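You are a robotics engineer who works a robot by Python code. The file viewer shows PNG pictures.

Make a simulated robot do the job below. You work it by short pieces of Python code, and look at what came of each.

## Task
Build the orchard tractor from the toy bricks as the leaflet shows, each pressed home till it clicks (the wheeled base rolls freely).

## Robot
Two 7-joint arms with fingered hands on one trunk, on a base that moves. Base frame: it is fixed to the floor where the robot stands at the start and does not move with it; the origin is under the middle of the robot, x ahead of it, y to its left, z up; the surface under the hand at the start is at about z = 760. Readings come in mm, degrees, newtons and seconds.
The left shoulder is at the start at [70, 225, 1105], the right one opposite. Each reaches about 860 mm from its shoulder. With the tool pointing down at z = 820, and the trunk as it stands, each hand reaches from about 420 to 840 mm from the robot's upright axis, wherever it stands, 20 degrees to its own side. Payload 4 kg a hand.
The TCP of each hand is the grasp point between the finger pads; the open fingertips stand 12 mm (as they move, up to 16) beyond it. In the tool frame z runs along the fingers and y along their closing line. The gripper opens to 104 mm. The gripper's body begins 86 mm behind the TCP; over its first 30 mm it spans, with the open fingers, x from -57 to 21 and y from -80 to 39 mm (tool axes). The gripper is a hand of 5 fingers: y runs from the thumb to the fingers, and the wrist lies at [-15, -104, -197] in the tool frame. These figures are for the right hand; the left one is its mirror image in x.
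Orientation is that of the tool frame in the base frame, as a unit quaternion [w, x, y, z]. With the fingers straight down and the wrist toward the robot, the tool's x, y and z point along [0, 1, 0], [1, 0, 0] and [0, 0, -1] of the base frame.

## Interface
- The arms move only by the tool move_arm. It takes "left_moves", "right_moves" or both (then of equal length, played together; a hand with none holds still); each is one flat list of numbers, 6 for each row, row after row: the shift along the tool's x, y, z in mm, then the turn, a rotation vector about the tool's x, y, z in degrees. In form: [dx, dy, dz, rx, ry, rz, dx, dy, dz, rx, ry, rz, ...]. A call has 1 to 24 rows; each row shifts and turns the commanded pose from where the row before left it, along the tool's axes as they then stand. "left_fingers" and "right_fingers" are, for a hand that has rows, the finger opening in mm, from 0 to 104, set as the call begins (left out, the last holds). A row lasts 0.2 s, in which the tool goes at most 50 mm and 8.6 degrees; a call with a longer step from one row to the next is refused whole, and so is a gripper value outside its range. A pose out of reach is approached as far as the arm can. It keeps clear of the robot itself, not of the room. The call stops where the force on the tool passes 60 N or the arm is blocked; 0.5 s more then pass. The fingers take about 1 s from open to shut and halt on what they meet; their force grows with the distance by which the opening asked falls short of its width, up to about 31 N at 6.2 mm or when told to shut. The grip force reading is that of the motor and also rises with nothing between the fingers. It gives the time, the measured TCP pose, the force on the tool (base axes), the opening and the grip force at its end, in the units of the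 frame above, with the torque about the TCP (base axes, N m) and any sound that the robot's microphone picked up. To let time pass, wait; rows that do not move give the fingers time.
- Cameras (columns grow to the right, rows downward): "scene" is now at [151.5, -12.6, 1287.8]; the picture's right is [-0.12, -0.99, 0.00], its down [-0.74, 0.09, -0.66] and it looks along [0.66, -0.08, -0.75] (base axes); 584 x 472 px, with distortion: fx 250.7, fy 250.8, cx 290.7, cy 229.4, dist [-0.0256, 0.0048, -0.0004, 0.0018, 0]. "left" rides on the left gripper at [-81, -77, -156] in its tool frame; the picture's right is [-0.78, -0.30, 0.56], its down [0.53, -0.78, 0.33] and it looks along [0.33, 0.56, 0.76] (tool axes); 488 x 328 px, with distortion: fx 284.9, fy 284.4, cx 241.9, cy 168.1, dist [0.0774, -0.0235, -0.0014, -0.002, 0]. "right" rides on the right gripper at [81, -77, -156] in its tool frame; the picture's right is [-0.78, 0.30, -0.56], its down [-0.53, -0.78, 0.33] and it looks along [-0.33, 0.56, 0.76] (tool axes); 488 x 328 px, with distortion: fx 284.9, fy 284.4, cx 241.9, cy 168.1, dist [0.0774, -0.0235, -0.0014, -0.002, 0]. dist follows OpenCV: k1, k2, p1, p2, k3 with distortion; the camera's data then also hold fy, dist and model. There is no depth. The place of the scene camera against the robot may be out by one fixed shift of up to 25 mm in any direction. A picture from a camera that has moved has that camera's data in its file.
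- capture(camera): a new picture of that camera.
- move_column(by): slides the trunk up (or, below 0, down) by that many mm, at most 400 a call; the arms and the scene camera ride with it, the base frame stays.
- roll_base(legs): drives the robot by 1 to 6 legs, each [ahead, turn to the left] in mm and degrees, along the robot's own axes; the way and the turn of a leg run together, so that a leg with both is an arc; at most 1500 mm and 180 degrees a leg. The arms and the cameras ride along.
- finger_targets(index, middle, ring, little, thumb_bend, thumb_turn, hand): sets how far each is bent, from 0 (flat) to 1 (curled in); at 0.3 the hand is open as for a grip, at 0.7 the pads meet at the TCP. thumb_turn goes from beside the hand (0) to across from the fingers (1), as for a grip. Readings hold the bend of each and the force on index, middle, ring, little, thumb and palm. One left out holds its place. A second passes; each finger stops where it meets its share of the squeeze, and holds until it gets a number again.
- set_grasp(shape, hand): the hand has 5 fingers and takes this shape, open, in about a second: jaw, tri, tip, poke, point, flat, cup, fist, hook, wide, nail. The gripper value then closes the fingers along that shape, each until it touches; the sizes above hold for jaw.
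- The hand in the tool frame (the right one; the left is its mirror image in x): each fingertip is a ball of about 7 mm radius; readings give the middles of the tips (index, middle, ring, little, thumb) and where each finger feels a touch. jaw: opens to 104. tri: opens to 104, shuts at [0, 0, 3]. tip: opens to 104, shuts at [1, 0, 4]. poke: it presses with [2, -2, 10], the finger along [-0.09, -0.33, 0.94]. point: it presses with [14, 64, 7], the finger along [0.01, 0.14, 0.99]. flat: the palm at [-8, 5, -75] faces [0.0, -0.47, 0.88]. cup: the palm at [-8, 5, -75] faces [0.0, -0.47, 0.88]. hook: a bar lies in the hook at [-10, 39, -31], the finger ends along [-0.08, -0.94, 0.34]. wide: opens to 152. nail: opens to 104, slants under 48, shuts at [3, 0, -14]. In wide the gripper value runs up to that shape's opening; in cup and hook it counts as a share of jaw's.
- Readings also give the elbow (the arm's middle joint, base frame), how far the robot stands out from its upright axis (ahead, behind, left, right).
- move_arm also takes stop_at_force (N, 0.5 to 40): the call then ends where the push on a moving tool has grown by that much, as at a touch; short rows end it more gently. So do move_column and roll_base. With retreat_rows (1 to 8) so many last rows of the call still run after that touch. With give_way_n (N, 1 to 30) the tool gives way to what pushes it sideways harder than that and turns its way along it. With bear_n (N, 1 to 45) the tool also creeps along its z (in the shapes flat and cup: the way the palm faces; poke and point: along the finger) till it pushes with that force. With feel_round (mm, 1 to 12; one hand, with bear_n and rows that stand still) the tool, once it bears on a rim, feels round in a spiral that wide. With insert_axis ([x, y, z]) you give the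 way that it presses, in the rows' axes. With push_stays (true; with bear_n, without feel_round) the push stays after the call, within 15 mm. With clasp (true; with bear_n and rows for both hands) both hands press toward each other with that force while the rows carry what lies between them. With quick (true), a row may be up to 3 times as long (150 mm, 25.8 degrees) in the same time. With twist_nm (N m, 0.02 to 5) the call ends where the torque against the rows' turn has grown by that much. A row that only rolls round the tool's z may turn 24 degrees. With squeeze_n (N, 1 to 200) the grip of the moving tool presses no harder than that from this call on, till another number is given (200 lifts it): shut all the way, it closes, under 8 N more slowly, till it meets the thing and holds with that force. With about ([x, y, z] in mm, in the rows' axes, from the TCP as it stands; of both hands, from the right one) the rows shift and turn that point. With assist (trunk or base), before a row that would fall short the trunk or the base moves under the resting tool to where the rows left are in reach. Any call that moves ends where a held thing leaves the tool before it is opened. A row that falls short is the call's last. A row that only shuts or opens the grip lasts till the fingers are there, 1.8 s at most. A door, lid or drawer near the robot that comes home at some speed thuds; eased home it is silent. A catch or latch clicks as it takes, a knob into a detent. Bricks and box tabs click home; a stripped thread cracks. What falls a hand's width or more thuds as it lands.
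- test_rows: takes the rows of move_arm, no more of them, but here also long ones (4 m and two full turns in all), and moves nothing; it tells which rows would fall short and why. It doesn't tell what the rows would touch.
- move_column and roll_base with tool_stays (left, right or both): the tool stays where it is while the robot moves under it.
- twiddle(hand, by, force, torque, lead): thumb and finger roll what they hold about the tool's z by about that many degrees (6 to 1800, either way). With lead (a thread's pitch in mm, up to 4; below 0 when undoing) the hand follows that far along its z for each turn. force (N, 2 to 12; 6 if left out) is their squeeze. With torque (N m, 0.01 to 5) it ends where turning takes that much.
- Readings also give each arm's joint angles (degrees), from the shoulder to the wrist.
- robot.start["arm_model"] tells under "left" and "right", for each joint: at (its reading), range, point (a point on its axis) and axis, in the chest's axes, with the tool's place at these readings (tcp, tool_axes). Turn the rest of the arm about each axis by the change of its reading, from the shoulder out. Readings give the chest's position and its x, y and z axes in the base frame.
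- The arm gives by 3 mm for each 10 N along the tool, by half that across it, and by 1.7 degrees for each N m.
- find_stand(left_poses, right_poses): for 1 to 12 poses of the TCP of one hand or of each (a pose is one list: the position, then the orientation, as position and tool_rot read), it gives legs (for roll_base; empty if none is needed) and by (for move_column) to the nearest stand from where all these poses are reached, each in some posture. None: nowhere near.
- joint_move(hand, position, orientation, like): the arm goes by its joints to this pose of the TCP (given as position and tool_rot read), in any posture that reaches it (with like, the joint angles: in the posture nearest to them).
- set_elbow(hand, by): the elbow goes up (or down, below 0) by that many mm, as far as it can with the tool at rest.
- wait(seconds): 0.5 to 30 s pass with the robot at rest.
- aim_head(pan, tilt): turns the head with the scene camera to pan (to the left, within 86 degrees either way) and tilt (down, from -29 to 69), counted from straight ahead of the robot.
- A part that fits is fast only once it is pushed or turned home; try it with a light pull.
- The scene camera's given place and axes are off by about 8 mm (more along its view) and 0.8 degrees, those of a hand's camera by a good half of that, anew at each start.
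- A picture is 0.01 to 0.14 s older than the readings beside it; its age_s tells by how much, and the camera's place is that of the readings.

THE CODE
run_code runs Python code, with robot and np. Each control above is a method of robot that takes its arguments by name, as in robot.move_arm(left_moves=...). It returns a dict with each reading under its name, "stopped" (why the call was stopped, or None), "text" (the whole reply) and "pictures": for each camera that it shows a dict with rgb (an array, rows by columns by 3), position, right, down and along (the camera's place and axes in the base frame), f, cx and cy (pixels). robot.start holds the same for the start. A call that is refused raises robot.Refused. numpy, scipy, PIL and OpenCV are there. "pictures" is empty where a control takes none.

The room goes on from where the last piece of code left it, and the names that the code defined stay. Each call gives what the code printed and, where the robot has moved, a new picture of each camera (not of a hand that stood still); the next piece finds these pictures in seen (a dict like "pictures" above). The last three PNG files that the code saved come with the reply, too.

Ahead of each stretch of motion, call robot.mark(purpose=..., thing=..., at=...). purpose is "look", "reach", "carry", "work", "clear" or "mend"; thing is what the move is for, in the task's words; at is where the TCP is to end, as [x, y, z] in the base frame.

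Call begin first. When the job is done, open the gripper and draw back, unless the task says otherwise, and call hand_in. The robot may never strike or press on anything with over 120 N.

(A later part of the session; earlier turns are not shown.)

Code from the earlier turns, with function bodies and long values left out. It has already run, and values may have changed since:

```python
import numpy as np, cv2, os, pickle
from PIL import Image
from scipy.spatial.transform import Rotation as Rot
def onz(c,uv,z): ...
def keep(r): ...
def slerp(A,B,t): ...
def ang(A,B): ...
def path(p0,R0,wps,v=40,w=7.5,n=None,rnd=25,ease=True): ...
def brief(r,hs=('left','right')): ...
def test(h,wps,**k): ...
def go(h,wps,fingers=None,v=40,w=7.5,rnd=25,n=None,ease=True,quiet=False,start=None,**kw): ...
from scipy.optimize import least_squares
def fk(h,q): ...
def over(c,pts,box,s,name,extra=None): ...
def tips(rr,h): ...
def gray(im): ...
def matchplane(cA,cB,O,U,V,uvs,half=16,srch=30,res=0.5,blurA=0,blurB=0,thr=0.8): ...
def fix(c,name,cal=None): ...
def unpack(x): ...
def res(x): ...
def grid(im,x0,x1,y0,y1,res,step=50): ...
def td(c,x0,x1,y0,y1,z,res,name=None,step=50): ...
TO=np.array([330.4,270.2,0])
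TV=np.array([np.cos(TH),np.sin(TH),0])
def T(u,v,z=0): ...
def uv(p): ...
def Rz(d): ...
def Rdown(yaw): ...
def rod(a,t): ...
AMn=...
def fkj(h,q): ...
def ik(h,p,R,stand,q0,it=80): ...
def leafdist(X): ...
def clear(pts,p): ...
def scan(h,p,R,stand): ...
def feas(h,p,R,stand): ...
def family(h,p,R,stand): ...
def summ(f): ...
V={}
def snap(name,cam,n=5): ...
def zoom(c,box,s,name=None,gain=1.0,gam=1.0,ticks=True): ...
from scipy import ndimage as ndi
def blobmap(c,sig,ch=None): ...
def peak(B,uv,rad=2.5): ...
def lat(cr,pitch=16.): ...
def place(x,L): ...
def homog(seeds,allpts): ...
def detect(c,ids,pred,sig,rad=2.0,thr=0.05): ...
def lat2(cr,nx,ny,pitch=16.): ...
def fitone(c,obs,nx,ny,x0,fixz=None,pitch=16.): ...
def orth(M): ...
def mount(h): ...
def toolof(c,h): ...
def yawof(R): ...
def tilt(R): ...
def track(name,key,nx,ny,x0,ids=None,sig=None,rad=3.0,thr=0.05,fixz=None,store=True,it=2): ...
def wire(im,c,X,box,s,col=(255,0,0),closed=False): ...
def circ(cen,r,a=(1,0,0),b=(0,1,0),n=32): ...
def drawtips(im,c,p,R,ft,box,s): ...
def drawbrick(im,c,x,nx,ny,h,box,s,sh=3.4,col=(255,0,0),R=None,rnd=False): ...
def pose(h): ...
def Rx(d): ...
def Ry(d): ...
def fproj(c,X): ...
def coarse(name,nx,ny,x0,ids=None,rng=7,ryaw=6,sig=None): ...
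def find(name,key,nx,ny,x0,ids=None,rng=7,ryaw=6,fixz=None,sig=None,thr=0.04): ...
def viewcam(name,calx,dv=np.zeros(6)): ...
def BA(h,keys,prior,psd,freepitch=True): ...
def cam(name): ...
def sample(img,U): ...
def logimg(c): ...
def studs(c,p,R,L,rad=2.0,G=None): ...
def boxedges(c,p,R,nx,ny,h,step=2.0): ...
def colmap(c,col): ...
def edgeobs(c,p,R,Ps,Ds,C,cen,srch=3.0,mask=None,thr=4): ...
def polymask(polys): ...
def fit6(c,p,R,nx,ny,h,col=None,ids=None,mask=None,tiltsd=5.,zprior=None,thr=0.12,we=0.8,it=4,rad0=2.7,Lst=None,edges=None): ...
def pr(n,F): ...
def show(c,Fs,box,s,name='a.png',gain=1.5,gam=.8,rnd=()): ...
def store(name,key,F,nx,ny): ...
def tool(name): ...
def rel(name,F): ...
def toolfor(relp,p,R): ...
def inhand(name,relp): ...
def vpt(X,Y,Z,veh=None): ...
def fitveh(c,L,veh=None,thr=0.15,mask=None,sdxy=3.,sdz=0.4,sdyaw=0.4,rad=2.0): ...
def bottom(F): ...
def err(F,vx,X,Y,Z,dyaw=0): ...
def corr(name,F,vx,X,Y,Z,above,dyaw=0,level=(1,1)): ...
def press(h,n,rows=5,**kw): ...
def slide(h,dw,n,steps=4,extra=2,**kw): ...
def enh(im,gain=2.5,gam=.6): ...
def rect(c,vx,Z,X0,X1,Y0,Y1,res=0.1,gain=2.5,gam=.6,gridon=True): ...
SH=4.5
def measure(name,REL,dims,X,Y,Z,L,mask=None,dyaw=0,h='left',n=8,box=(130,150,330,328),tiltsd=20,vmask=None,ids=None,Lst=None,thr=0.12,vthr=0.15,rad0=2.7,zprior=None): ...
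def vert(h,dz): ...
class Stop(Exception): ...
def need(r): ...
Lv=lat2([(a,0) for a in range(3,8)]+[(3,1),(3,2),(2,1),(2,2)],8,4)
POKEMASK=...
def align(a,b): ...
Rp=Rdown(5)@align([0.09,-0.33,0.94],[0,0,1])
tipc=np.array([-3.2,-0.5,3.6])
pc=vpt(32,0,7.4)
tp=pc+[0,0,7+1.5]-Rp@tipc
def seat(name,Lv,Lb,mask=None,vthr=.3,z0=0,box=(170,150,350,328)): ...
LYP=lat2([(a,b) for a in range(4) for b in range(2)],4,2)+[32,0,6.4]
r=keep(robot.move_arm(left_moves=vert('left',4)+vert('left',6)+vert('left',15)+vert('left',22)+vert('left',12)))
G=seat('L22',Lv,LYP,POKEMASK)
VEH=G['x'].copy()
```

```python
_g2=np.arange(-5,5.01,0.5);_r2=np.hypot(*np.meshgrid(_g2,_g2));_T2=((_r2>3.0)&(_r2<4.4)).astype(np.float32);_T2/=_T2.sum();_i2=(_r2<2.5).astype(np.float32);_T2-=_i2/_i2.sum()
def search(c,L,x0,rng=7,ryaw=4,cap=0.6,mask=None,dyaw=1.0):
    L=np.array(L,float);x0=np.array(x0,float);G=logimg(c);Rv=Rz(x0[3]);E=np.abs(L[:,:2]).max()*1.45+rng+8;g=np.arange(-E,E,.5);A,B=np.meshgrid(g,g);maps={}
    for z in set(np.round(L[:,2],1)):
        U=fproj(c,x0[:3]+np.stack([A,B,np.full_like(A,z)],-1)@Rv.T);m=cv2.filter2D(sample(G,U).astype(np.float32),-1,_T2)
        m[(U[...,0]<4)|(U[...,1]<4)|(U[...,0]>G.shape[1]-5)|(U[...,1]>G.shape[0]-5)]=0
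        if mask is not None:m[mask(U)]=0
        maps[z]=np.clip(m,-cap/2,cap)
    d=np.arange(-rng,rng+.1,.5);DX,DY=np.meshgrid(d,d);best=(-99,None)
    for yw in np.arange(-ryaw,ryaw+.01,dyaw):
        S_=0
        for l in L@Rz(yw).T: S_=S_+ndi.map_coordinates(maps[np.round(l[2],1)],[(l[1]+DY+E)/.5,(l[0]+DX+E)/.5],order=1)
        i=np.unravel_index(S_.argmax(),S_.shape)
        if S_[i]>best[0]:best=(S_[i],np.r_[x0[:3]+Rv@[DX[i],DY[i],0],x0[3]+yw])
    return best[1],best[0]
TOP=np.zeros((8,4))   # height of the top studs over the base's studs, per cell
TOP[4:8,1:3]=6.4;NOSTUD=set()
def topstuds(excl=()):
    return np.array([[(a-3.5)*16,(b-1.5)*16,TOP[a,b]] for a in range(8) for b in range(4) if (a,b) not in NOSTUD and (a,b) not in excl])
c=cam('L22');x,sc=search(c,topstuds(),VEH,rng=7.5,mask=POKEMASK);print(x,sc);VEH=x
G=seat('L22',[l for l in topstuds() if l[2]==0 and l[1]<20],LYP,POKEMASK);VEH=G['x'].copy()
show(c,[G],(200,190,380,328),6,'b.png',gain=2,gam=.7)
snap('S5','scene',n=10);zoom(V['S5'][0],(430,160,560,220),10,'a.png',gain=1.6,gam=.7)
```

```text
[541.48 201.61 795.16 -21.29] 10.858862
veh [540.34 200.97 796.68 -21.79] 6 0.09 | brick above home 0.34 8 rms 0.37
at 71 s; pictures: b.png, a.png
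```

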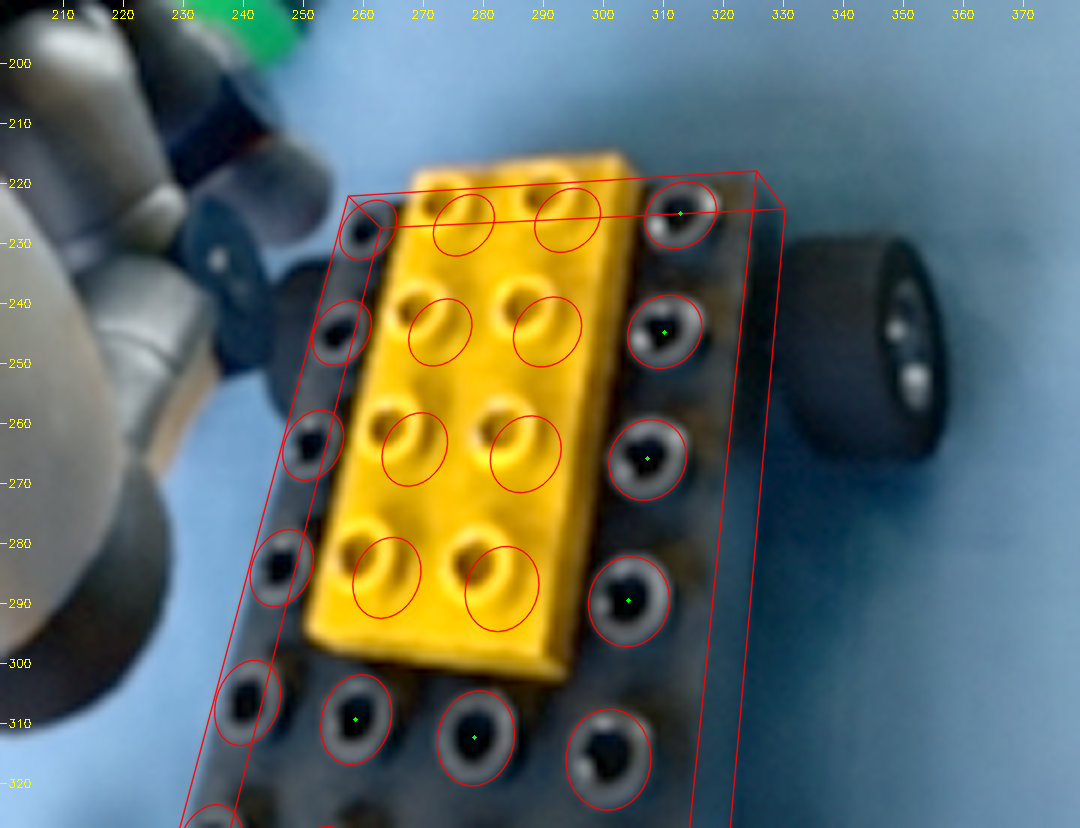

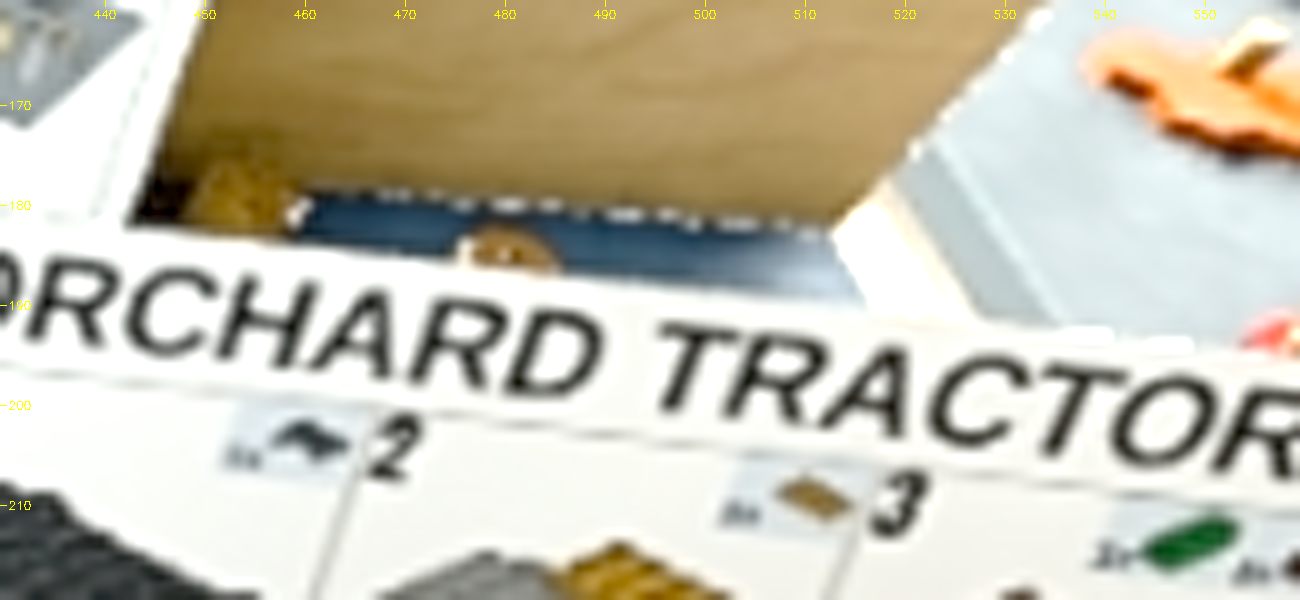

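```python
def swivel(h,q):
    p,R,pts,J=fkj(h,q);s,e,w=pts[1],pts[3],pts[5];d=(w-s)/np.linalg.norm(w-s);a=np.array([0,0,-1.]);a-=d*(a@d);a/=np.linalg.norm(a);b=np.cross(a,d)*(1 if h=='right' else -1)
    return np.degrees(np.arctan2(-(e-s)@b,(e-s)@a))
def simulate(h,q,poses,stand,sub=3):
    out=[];p,R,_,_=fkj(h,q);B=Rz(stand[2]);p=B@p+[stand[0],stand[1],stand[3]];R=B@R
    for P_,Q in poses:
        for t in np.linspace(0,1,sub+1)[1:]: q,e,pts=ik(h,p+(P_-p)*t,slerp(R,Q,t),stand,q,it=8)
        p,R=P_,Q;out.append((q.copy(),e,pts,p))
    return out
def J_(k): return np.array(V[k][2][V[k][1]+'_joint angles'])
for a,b,wps in [('R0','R1',[]),('L1','L2',[([440,180,930],Rdown(-18))]),('L2','L3',[]),('L8','L9',[([421,196,800],Rdown(10))]),('L11','L12',[([440,190,815],Rdown(54))]),('L19','L20',[])]:
    h=V[a][1];p0,R0_=tool(a);p1,R1_=tool(b);stand=(0,0,0,V[b][2]['chest position'][2])
    o=simulate(h,J_(a),path(p0,R0_,wps+[(p1,R1_)]),stand)
    print(a,b,'real',J_(b),'swivel %.0f -> %.0f'%(swivel(h,J_(a)),swivel(h,J_(b))),'\n      sim ',np.round(o[-1][0],1),'swivel %.0f'%swivel(h,o[-1][0]))
```

```text
R0 R1 real [ 10.2  44.   38.1  75.3  94.8 -77.3 -22.3] swivel -49 -> -26 
      sim  [ 10.6  43.8  38.3  75.4  94.3 -77.5 -22.1] swivel -26
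L1 L2 real [ 19.4  58.1 -43.3 130.4  34.2 -63.7  34.9] swivel -35 -> -70 
      sim  [  4.2  42.7 -21.9 130.3  32.7 -74.3  17.9] swivel -50
L2 L3 real [ 13.8  54.7 -46.8 120.9  27.7 -53.5  31.7] swivel -70 -> -71 
      sim  [ 14.   54.8 -47.1 120.9  27.5 -53.4  32. ] swivel -71
L8 L9 real [   6.2   10.8  -30.7  114.3  -26.9 -114.9   83.4] swivel -72 -> -15 
      sim  [   6.4   11.   -31.   114.2  -26.6 -115.    83.7] swivel -15
L11 L12 real [ 22.   19.2 -34.1  99.4   2.9 -76.8  47.9] swivel -14 -> -32 
      sim  [ 22.   19.3 -34.3  99.5   2.8 -76.8  48.2] swivel -32
L19 L20 real [ 10.6  27.3 -28.3 106.   -4.7 -54.5  47.6] swivel -30 -> -37 
      sim  [ 10.5  27.  -28.1 106.   -4.8 -54.4  47.4] swivel -37
at 71 s; pictures: none, as the robot has not moved
```

```python
LEAF=[(np.array([466.6,-111,763.]),np.array([0.18,-0.984,0])),(np.array([706.,220,763.]),np.array([0.08,-0.997,0]))]
def obst(X):
    X=np.atleast_2d(X);out=[]
    for O,Uu in LEAF:
        Uu=Uu/np.linalg.norm(Uu);Vv=np.array([-Uu[1],Uu[0],0])*0.5+np.array([0,0,.866])
        d=X-O;a=np.clip(d@Uu,0,420);b=np.clip(d@Vv,0,301);out.append(np.linalg.norm(d-a[:,None]*Uu-b[:,None]*Vv,axis=1))
    out.append(BOARDV-(X-TO)@TV)
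    return np.min(out,0)
BOARDV=548
def handpts(h,p,R):
    m=1 if h=='right' else -1
    Pn=np.array([(81,-77,-156),(0,30,-5),(0,-30,-5),(-5,35,-45),(-35,10,-50),(0,-45,-55),(-20,10,-85),(-20,-30,-110),(-15,-70,-155)],float)*[m,1,1]
    return p+Pn@R.T,np.array([30,12,12,22,25,22,38,42,38.])
def gap(h,pts,p,R):
    arm=np.vstack([np.linspace(pts[1],pts[3],12),np.linspace(pts[3],pts[5],16)]);H,rad=handpts(h,p,R)
    return round((obst(arm)-50).min()),round((obst(H)-rad).min())
def fam(h,p,R,stand):
    sols=[]
    for q0 in ([50,0,-10,80,40,-80,20],[60,0,-90,70,20,-90,90],[50,60,-60,80,60,-60,0],[80,80,-110,80,120,-50,-70]):
        q,e,pts=ik(h,p,R,stand,q0,it=40)
        if e<1: break
    else: return []
    rg=AMn[h][3]; sols=[(q,pts)]
    for sg in (1,-1):
        qq=q.copy();prev=None
        for k in range(22):
            nv=np.linalg.svd(fkj(h,qq)[3])[2][-1]
            if prev is None: nv=nv*sg
            elif nv@prev<0: nv=-nv
            prev=nv;q2=qq+nv*12
            if (q2<rg[:,0]).any() or (q2>rg[:,1]).any():break
            qq,e,pts=ik(h,p,R,stand,q2,it=6)
            if e>1:break
            sols.append((qq,pts))
    return sorted([(int(-swivel(h,q)),gap(h,pts,p,R),q) for q,pts in sols],key=lambda k:k[0])
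def fsum(f): return 'none' if not f else 'q4 %d hand %d | '%(f[0][2][3],f[0][1][1])+' '.join('%d:%d'%(a,g[0]) for a,g,q in f[::max(1,len(f)//7)]+[f[-1]])
print(uv(VEH[:3]),onz(fix(V['S5'][0],'scene'),[(490,180.5),(463,178),(513,182.5)],760),[uv(k) for k in onz(fix(V['S5'][0],'scene'),[(490,180.5),(265,164.5),(513,182.5)],760)])
cs=[('cross','right',vpt(-16,0,12),68),('brown','right',vpt(-48,0,12),68),('whiteX','right',vpt(-16,0,60),158),('whiteX2','right',vpt(-16,0,60),-22),('g22','right',T(859,227,775),103),('g24','right',T(830,320,775),70),('white','right',T(834,409,755),70),('deep','right',T(700,480,775),60),('blue','right',T(869,77,775),60),
('hood','left',vpt(32,0,20),68),('g24n','left',[682,265,775],18),('red','left',[622,266,775],30),('orange','left',[455,-72,754],8),('slope','left',[425,58,775],35),('black','left',[527,288,775],45)]
for su,sv,hd,z in [(470,-215,42,1300),(470,-215,36,1260)]:
    s_=(*T(su,sv)[:2],hd,z);print((su,sv,hd,z))
    for n,h,p,y in cs: print('  ',n,fsum(fam(h,np.array(p,float),Rdown(y),s_)))
```

```text
[114.22 189.27 796.68] [[1051.33 -419.22  760.  ]
 [1032.34 -325.4   760.  ]
 [1068.16 -498.35  760.  ]] [array([832.59, 549.41, 760.  ]), array([ -5.97, 545.44, 760.  ]), array([913.48, 548.2 , 760.  ])]
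(470, -215, 42, 1300)
   cross q4 68 hand 149 | -9:81 10:53 29:30 47:13 66:8 84:27 103:59 122:90 131:104
   brown q4 66 hand 174 | -10:101 8:72 28:47 47:27 66:22 85:41 104:75 123:109 133:124
   whiteX q4 33 hand 163 | -1:59 16:48 33:45 51:50 68:61 85:76 101:91 117:106 125:112
   whiteX2 none
   g22 q4 70 hand 81 | 11:-10 28:14 45:37 64:56 82:68 100:75 116:79 131:80 143:80 143:80
   g24 q4 71 hand 46 | -112:44 -76:11 -42:-50 -8:-46 27:-17 64:26 99:47 124:55 129:57
   white q4 40 hand 79 | -113:63 -75:24 -38:-25 -1:-42 36:-35 71:4 101:31 125:49 125:49
   deep q4 53 hand 9 | -128:78 -90:63 -53:-9 -16:-46 21:-48 57:-20 88:26 109:61 122:78
   blue q4 94 hand 14 | 6:93 14:101 22:109 30:115 38:120 47:123 55:124 64:124 73:124 81:124 90:124 98:124 98:124
   hood q4 85 hand 126 | -26:148 -8:153 9:153 26:153 43:153 59:153 74:153 90:153 106:153 123:153 132:153
   g24n q4 37 hand 40 | -46:167 -19:167 9:167 38:167 66:167 94:167 121:167 137:167
   red q4 60 hand 74 | -37:204 -9:212 18:212 45:212 71:212 96:212 120:212 135:212
   orange q4 106 hand 23 | -58:147 -34:147 -10:147 13:147 36:147 58:147 82:147 108:147 108:147
   slope q4 112 hand 112 | -39:198 -14:198 10:198 33:198 53:198 73:197 94:197 119:197 119:197
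   black q4 79 hand 170 | -34:224 -7:265 19:283 45:283 68:283 90:283 112:283 134:283 134:283
(470, -215, 36, 1260)
   cross q4 68 hand 149 | -7:74 12:46 31:23 50:7 69:3 88:21 107:54 126:87 136:101
   brown q4 66 hand 174 | 1:79 20:51 40:29 59:14 78:23 98:52 118:88 127:106
   whiteX q4 26 hand 163 | 25:48 34:47 43:48 52:50 61:53 69:57 78:62 87:67 95:73 103:79 112:84 120:90 120:90
   whiteX2 none
   g22 q4 77 hand 81 | 23:14 40:40 58:61 77:75 95:82 112:85 127:85 137:84 141:84 143:84 143:84
   g24 q4 77 hand 46 | -130:48 -85:16 -43:-49 -3:-45 41:12 87:51 119:60 130:62
   white q4 50 hand 79 | -121:68 -84:22 -48:-45 -12:-44 24:-39 60:8 91:33 113:50 127:58
   deep q4 58 hand 9 | -137:78 -91:44 -46:-48 0:-48 45:-49 83:3 110:51 126:78
   blue q4 103 hand 14 | 12:100 19:108 27:116 36:121 44:124 53:124 62:124 70:124 79:124 88:124 88:124
   hood q4 96 hand 126 | -21:147 5:153 30:153 53:153 74:153 96:153 119:153 136:153
   g24n q4 58 hand 40 | -42:167 -15:167 12:167 40:167 66:167 91:167 115:167 138:166 138:166
   red q4 75 hand 74 | -32:184 -5:212 21:212 47:212 71:212 93:212 115:212 136:212 136:212
   orange q4 116 hand 23 | -55:147 -31:147 -7:147 16:147 38:147 59:147 82:147 108:147 108:147
   slope q4 123 hand 112 | -42:198 -18:198 6:198 30:198 50:198 68:197 87:197 108:197 116:197
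   black q4 91 hand 170 | -28:208 -2:263 24:283 49:283 71:283 90:283 108:283 128:283 135:283
at 71 s; pictures: none, as the robot has not moved
```

```python
L8s=lat2([(a,b) for a in range(4) for b in range(2)],4,2);L4s=lat2([(a,b) for a in range(2) for b in range(2)],2,2)
ZT=758.7
for k in('L0','L1'):
    c=cam(k);x,sc=search(c,L8s,[682,268,ZT+23.7,-73],rng=8,ryaw=10);print(k,x,sc)
    F=fit6(c,x[:3],Rz(x[3]),4,2,19.2,tiltsd=.1,zprior=(ZT+23.7,.5),thr=.05,rad0=2);pr('green',F)
GN=F
c=cam('L1');x,sc=search(c,L4s,[622,268,ZT+23.7,0],rng=8,ryaw=45,dyaw=3);print(x,sc);RED=fit6(c,x[:3],Rz(x[3]),2,2,19.2,tiltsd=.1,zprior=(ZT+23.7,.5),thr=.05,rad0=2);pr('red',RED)
a=show(c,[GN,RED],(250,225,310,295),10,None,rnd=(1,));b=show(cam('L22'),[GN,RED],(200,155,260,225),10,None,rnd=(1,))
Image.fromarray(np.hstack([a,b])).save('a.png')
```

```text
L0 [685.89 265.53 782.4  -68.  ] 0.7943227
green p [686.06 265.62 782.5 ] yaw -67.57 tilt [ 0.   -0.01] studs 7 edge 0 rms 0.17 sd [0.29 0.36 0.51 0.1  0.1  0.59]
L1 [684.94 265.24 782.4  -68.  ] 0.36794892
green p [685.29 265.55 782.4 ] yaw -68.25 tilt [-0.  0.] studs 3 edge 0 rms 0.06 sd [0.33 0.4  0.5  0.1  0.1  0.84]
[630.  260.  782.4 -12. ] 0.31020933
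red p [630.39 259.44 782.41] yaw -18.47 tilt [0. 0.] studs 3 edge 0 rms 0.26 sd [0.4  0.41 0.5  0.1  0.1  1.91]
at 71 s; pictures: a.png
```

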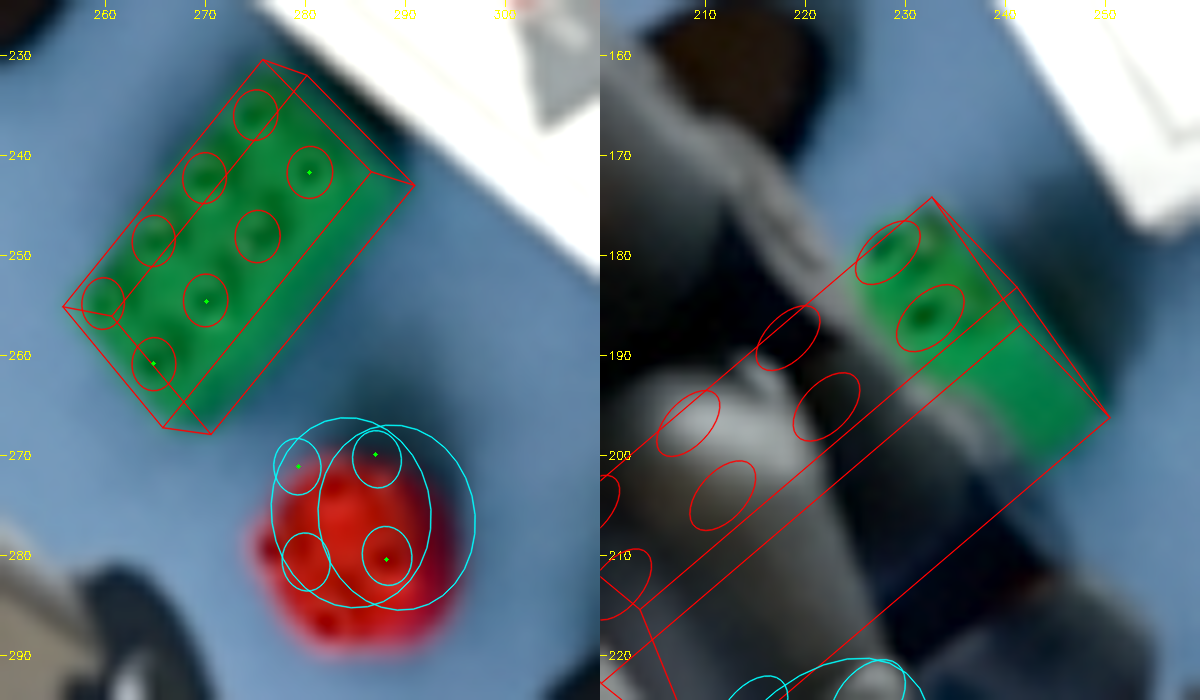

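```python
print(onz(cam('L1'),[(276.5,279.3),(283,273),(288,280),(282.3,286.5)],ZT+23.7))
robot.mark(purpose="reach",thing="green 2x4 brick (step 3)",at=[686,266,780])
r=keep(robot.set_grasp(shape='tri',hand='left'));need(r)
Rg=Rdown(22)@Rx(-3);pg=np.array([685.7,265.6,779.7])
r=need(go('left',[(pg+[-25,0,55],Rg),(pg+[0,0,24],Rg)],fingers=44,v=35,rnd=15))
print(r['left_fingertips'])
snap('L23','left');c=cam('L23')
TRIMASK=polymask([[(150,100),(215,150),(240,165),(250,185),(230,203),(205,200),(212,225),(222,255),(250,243),(272,255),(272,328),(0,328),(0,200)]])
F=fit6(c,[685.7,265.6,ZT+23.7],Rz(-68),4,2,19.2,tiltsd=.1,mask=TRIMASK,thr=.06);pr('green',F);show(c,[F],(170,140,340,320),6)
```

```text
[[630.05 275.28 782.4 ]
 [634.63 258.75 782.4 ]
 [620.42 254.63 782.4 ]
 [614.99 269.48 782.4 ]]
t 73.9 stopped: None | base [-1.2, -1.4, 0.0] chest z 1204.0
  left [686.4, 267.5, 804.1] [0.013, 0.557, 0.83, 0.023] F [-0.6, -0.2, 0.7] T [0.01, -0.01, 0.0] gap 43.1 grip 0.0 ff [0.1, 0.0, 0.0, 0.0, 0.1, 0.1] J [37.6, 18.0, -26.2, 70.3, 3.5, -68.5, 42.3]
  >> left joints allow a turn about the tool's z of: [90.0, -70.0]
[[-8.8, 29.1, 3.4], [9.8, 28.3, 3.7], [25.1, -7.5, -54.1], [36.2, -8.9, -61.9], [-0.2, -29.5, 3.5]]
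green p [684.94 265.79 782.64] yaw -67.89 tilt [-0. -0.] studs 7 edge 0 rms 0.08 sd [0.24 0.48 0.79 0.1  0.1  0.24]
at 74 s; pictures: scene, left, a.png
```

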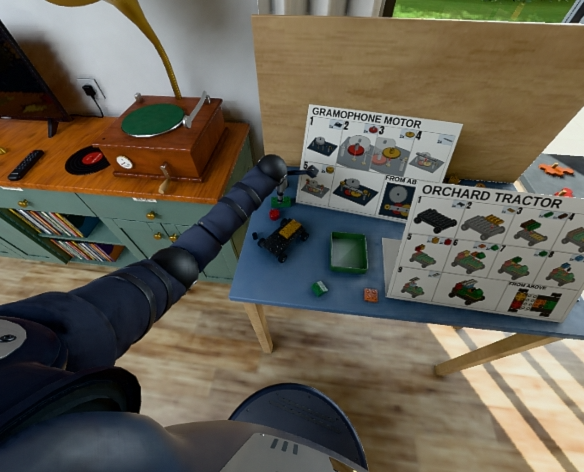

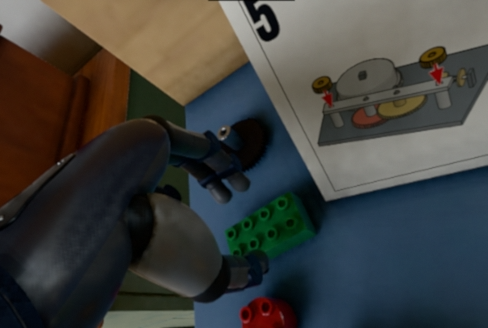

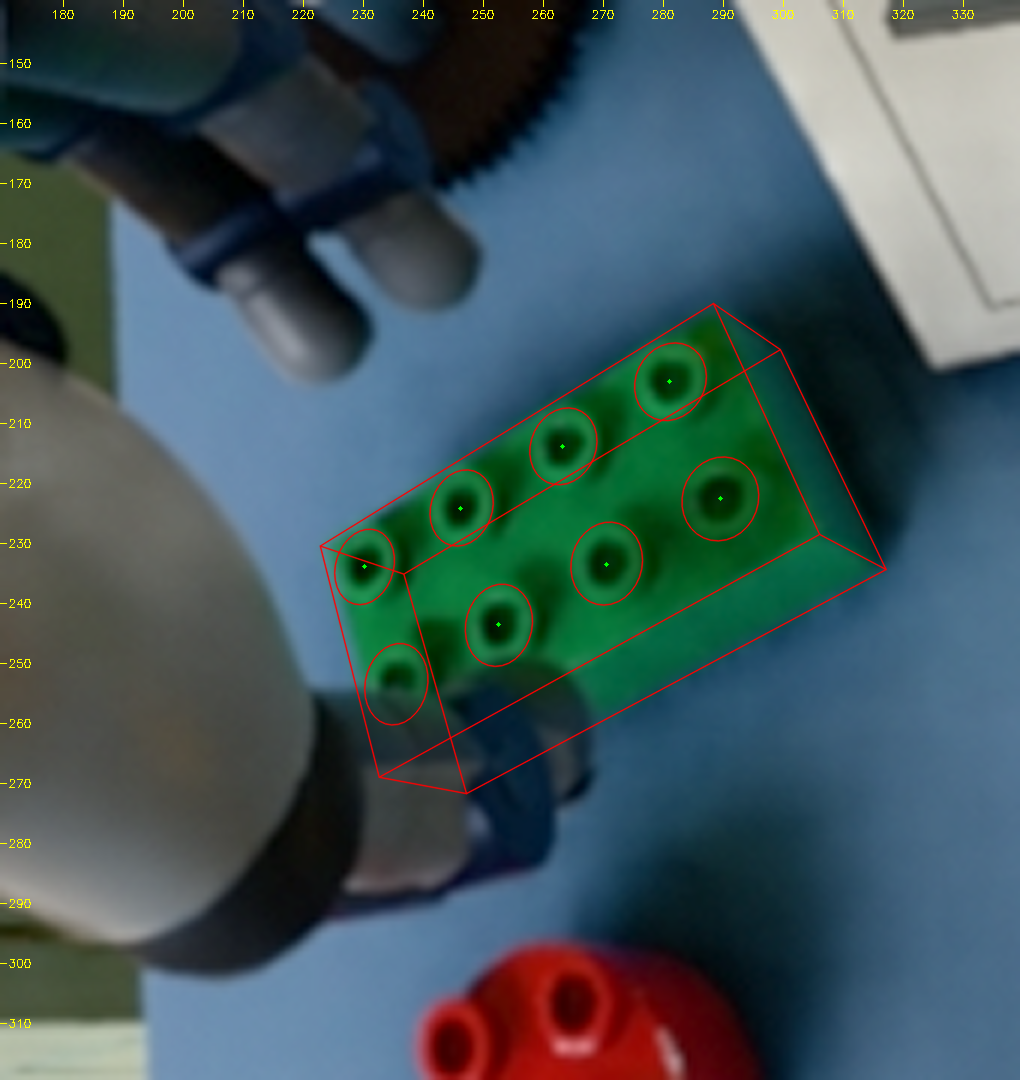

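```python
pg=np.array([685.2,265.7,778.8])
r=need(go('left',[(pg,Rg)],v=10))
r=keep(robot.move_arm(left_moves=[0]*6*4,left_fingers=0,squeeze_n=18));brief(r,('left',));print(r['left_fingertips'],r.get('left_touch'))
snap('L24','left');c=cam('L24')
F=fit6(c,[685.,265.7,ZT+23.7],Rz(-68),4,2,19.2,tiltsd=3,mask=TRIMASK,thr=.06);pr('green',F);show(c,[F],(170,140,340,320),6)
```

```text
t 75.2 stopped: None | base [-1.2, -1.4, 0.0] chest z 1204.0
  left [685.3, 263.7, 781.0] [0.017, 0.561, 0.827, 0.021] F [0.3, -0.4, -0.2] T [-0.02, 0.03, 0.01] gap 43.3 grip 0.1 ff [0.1, 0.0, 0.1, 0.1, 0.0, 0.1] J [36.2, 17.3, -26.4, 67.5, 2.9, -64.2, 42.8]
  >> left joints allow a turn about the tool's z of: [90.0, -70.0]
t 77.1 stopped: None | base [-1.2, -1.4, 0.0] chest z 1204.0
  left [685.5, 263.7, 781.3] [0.018, 0.562, 0.827, 0.02] F [0.7, 0.5, 0.3] T [-0.02, 0.01, 0.01] gap 25.7 grip 17.7 ff [8.8, 7.4, 0.0, 0.1, 16.2, 0.1] J [36.2, 17.3, -26.4, 67.5, 2.9, -64.2, 42.8]
  >> left joints allow a turn about the tool's z of: [90.0, -70.0]
[[-7.6, 19.1, 3.9], [9.2, 19.9, 3.4], [24.9, -7.8, -62.2], [35.4, -8.3, -68.2], [0.2, -21.2, 3.8]] [[-7.8, 15.3, 3.6], [10.3, 14.9, 2.2], None, None, [0.7, -15.9, 2.9]]
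green p [684.31 265.45 783.58] yaw -69.00 tilt [ 0.48 -0.48] studs 6 edge 0 rms 0.08 sd [0.34 0.68 0.95 0.82 0.87 0.43]
at 77 s; pictures: scene, left, a.png
```

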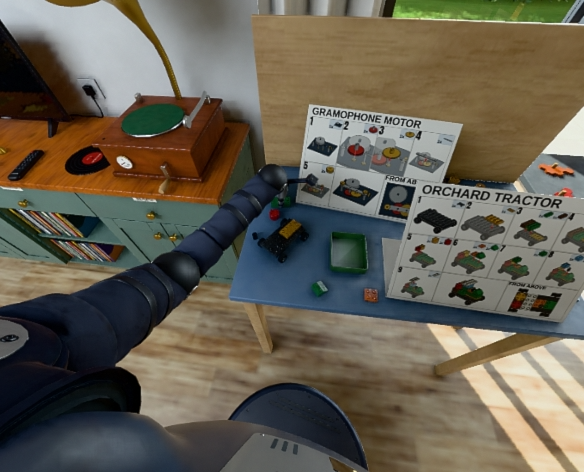

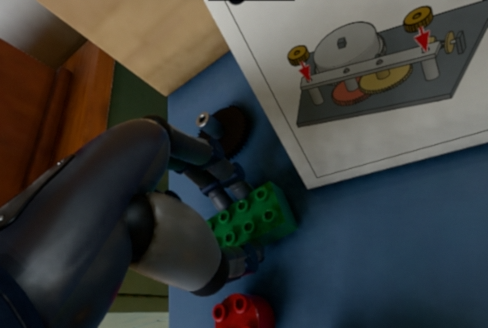

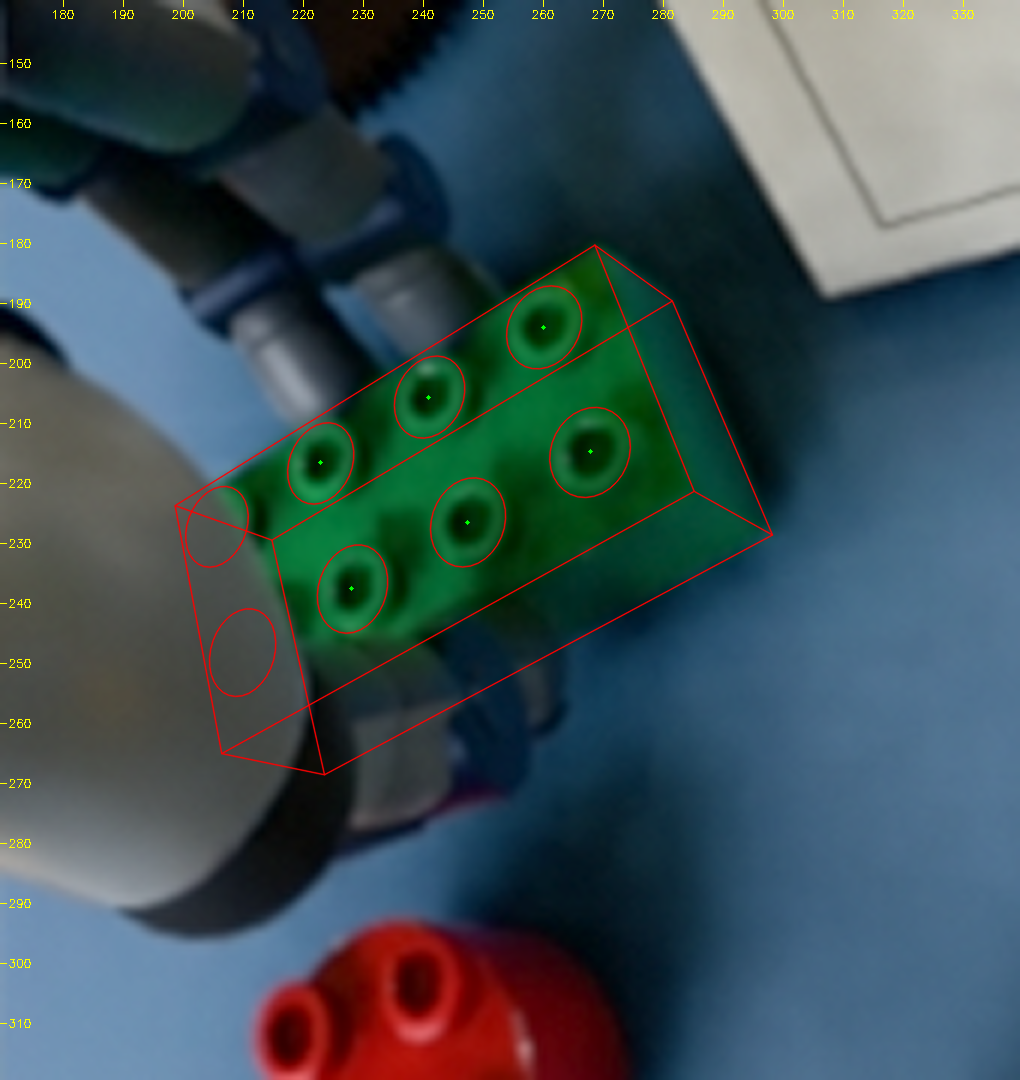

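```python
F=fit6(c,[685.,265.7,ZT+23.7],Rz(-68),4,2,19.2,tiltsd=.5,mask=TRIMASK,thr=.06,zprior=(ZT+23.7,.7));REL=rel('L24',F)
VEH[2]=795.4
ph,Rh=toolfor(REL,vpt(-16.5,0,19.2+10),Rz(VEH[3]-90))
robot.mark(purpose="carry",thing="green 2x4 brick (step 3)",at=[float(k) for k in ph])
p,R=pose('left')
r=need(go('left',[(p+[0,0,62],R),(ph+[0,0,24],Rh),(ph,Rh)],v=32,w=7,rnd=18))
def measure(name,REL,dims,X,Y,Z,mask,dyaw=0,h='left',n=8,box=(140,130,350,328),tiltsd=2,excl=(),Lst=None,thr=0.06,vthr=0.15,rad0=2.7,rng=4,L=None,rnd=False,quiet=False):
    global VEH
    snap(name,h,n=n);c=cam(name);pi,Ri=inhand(name,REL)
    F=fit6(c,pi,Ri,*dims,mask=mask,tiltsd=tiltsd,Lst=Lst,thr=thr,rad0=rad0,zprior=(pi[2],1.0));pr('held',F)
    a,b=dims[0]*8+2,dims[1]*8+2
    hull=cv2.convexHull(fproj(c,F['p']+np.array([(i,j,k) for i in(a,-a) for j in(b,-b) for k in(0,-SH-dims[2])])@F['R'].T).astype(np.float32)).reshape(-1,2)
    m2=polymask([hull]);vm=lambda Q:mask(Q)|m2(Q)
    L=visible(c,VEH,topstuds(excl) if L is None else L,vm)
    x,sc=search(c,L,VEH,rng=rng,ryaw=2,mask=vm)
    G=fitveh(c,L,veh=x,mask=vm,thr=vthr,sdyaw=1.0,sdz=.6);print('veh',G['x'],G['ns'],round(G['rs'],2));d=err(F,G['x'],X,Y,Z,dyaw);print('ERR',d[0],'yaw %.2f'%d[1],'tilt',d[2])
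    im=show(c,[F],box,5,None,gain=2.,gam=.6,rnd=(0,) if rnd else ())
    for l in L:wire(im,c,place(G['x'],circ(l,4.8)),box,5,(0,255,255))
    for u in G['Us']:cv2.circle(im,tuple(np.round((u-box[:2]+.5)*5).astype(int).tolist()),2,(0,255,0),-1)
    Image.fromarray(im).save('a.png');return F,G
def visible(c,vx,L,mask):
    cl=Rz(vx[3]).T@(np.array(c['position'])-vx[:3]);out=[]
    for l in L:
        U=fproj(c,place(vx,circ(l,3.5,n=8)))
        if mask(U).any() or U[:,0].min()<3 or U[:,1].min()<3 or U[:,0].max()>484 or U[:,1].max()>324:continue
        ok=True
        for s in circ(l,3,n=7):
            d=(cl-s)/np.linalg.norm(cl-s)
            for t in np.arange(2,90,1.5):
                q=s+d*t;a,b=int(np.floor(q[0]/16+4)),int(np.floor(q[1]/16+2))
                if 0<=a<8 and 0<=b<4 and TOP[a,b]-(SH if np.hypot(q[0]-(a-3.5)*16,q[1]-(b-1.5)*16)>4.8 else 0)>q[2]:ok=False;break
            if not ok:break
        if ok:out.append(l)
    return np.array(out)
TRIMASK=polymask([[(150,100),(215,150),(240,165),(252,186),(224,206),(208,215),(217,246),(250,241),(266,250),(264,275),(200,305),(120,270),(60,328),(0,328),(0,200)]])
F,G=measure('L25',REL,(4,2,19.2),-16,0,0,TRIMASK,dyaw=-90)
```

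```text
t 79.5 stopped: None | base [-1.2, -1.4, 0.0] chest z 1204.4
  left [525.3, 206.2, 820.4] [0.024, 0.823, 0.567, 0.01] F [-0.3, 0.0, -0.5] T [0.02, 0.02, -0.01] gap 25.7 grip 18.5 ff [8.6, 7.4, 0.0, 0.0, 16.0, 0.0] J [16.3, 37.3, -26.4, 109.0, 33.7, -65.0, 13.3]
  >> left joints allow a turn about the tool's z of: [190.0, -110.0]
held p [525.57 207.92 823.73] yaw -111.36 tilt [ 0.21 -0.95] studs 6 edge 0 rms 0.22 sd [0.54 0.21 0.71 0.85 0.85 0.5 ]
veh [541.39 202.79 795.63 -21.21] 9 0.25
ERR [-0.83 -0.61  8.91] yaw -0.15 tilt [ 0.54 -0.81]
at 80 s; pictures: scene, left, a.png
```

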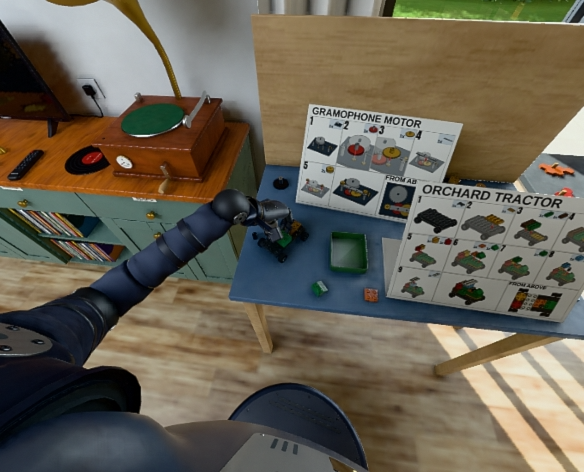

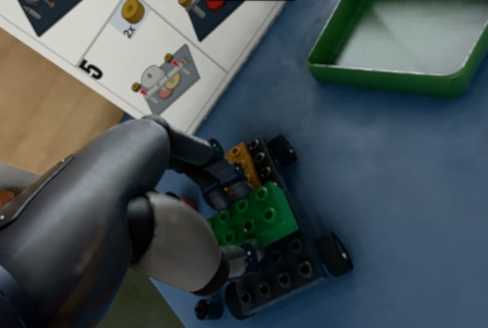

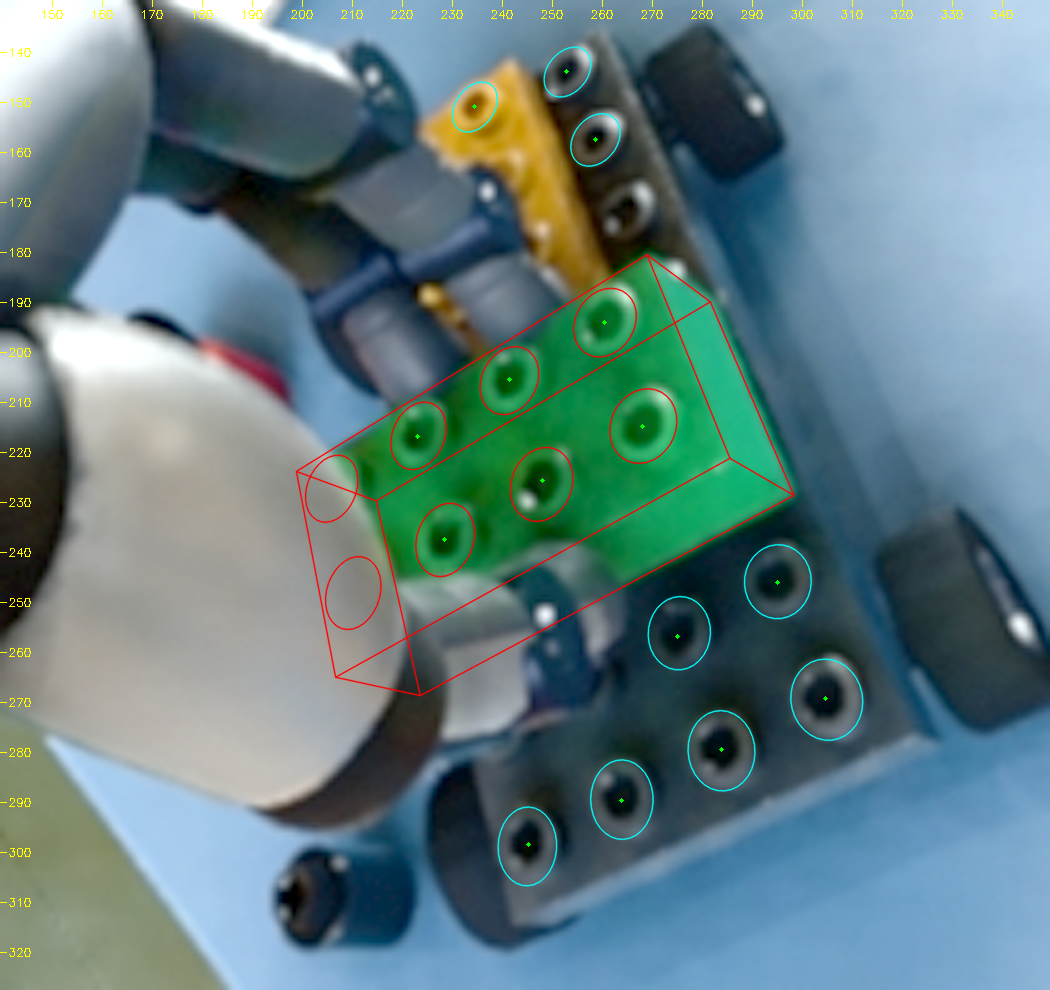

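```python
s0,s1=corr('L25',F,G['x'],-16.3,0,0,4.5,dyaw=-90,level=(0,0));REL=rel('L25',F)
robot.mark(purpose="work",thing="green 2x4 brick (step 3)",at=[float(k) for k in s1[0]-[0,0,4.5]])
r=need(go('left',[s1],start=s0,n=2,ease=False,quiet=True))
r=press('left',5,rows=4)
F,G=measure('L26',REL,(4,2,19.2),-16,0,0,TRIMASK,dyaw=-90)
```

```text
t 81.3 stopped: None | base [-1.2, -1.4, 0.0] chest z 1204.4
  left [524.4, 202.6, 815.7] [0.026, 0.823, 0.567, 0.011] F [-0.4, -0.1, 4.6] T [-0.02, -0.02, 0.0] gap 25.9 grip 18.2 ff [9.2, 7.7, 0.0, 0.1, 16.9, 0.0] J [15.9, 37.0, -26.6, 108.4, 33.1, -63.9, 13.2]
  >> left joints allow a turn about the tool's z of: [190.0, -110.0]
[[-7.6, 19.1, 3.9], [9.8, 20.2, 2.4], [24.7, -4.5, -65.2], [37.0, -5.7, -69.9], [0.2, -21.2, 3.8]] [[-7.6, 14.9, 4.7], [8.8, 14.8, 3.1], None, None, [0.3, -16.6, 2.6]]
held p [525.53 205.42 817.85] yaw -111.12 tilt [-0.44 -1.36] studs 6 edge 0 rms 0.16 sd [0.56 0.21 0.73 0.8  0.82 0.43]
veh [541.26 200.22 795.83 -21.44] 9 0.16
ERR [-0.57 -0.32  2.83] yaw 0.32 tilt [ 0.09 -1.43]
at 81 s; pictures: scene, left, a.png
```

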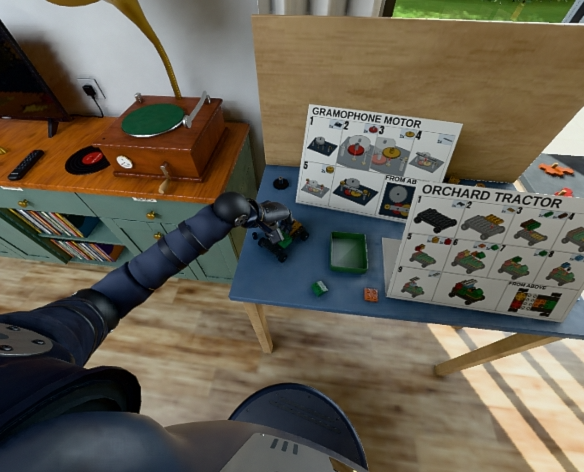

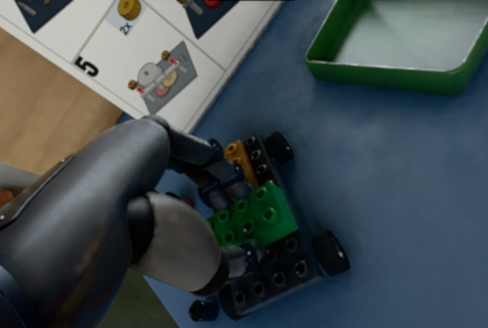

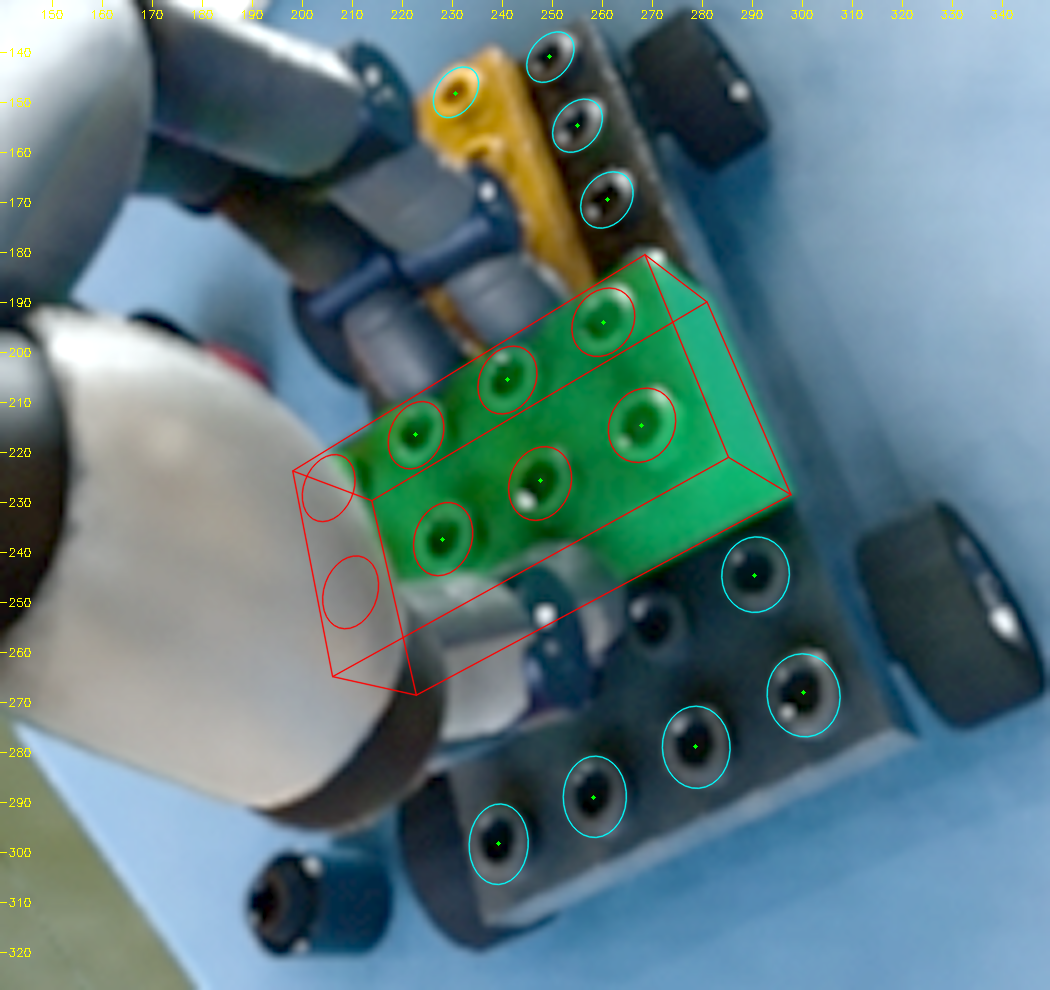

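```python
REL=rel('L26',F)
r=press('left',22,rows=6)
F,G=measure('L27',REL,(4,2,19.2),-16,0,0,TRIMASK,dyaw=-90,rng=6)
```

```text
t 82.8 stopped: None | base [-1.2, -1.4, 0.0] chest z 1204.1
  left [527.3, 203.1, 813.9] [0.032, 0.823, 0.567, 0.016] F [-0.2, -0.5, 21.8] T [0.02, 0.02, 0.01] gap 26.2 grip 17.9 ff [11.1, 9.6, 0.1, 0.1, 20.6, 0.0] J [15.7, 36.7, -26.6, 107.7, 32.6, -62.6, 12.8]
  >> left joints allow a turn about the tool's z of: [190.0, -110.0]
[[-7.6, 19.1, 3.9], [9.8, 20.2, 2.4], [24.7, -4.5, -65.2], [37.0, -5.7, -69.9], [0.2, -21.2, 3.8]] [[-8.1, 14.9, 4.6], [9.0, 16.3, 2.7], None, None, [-0.3, -15.6, 3.2]]
held p [527.73 205.06 817.81] yaw -110.77 tilt [-1.18 -1.63] studs 6 edge 0 rms 0.10 sd [0.68 0.26 0.88 0.8  0.87 0.42]
veh [542.98 199.67 796.64 -21.32] 9 0.27
ERR [0.05 0.28 1.98] yaw 0.54 tilt [-0.51 -1.94]
at 83 s; pictures: scene, a.png
```

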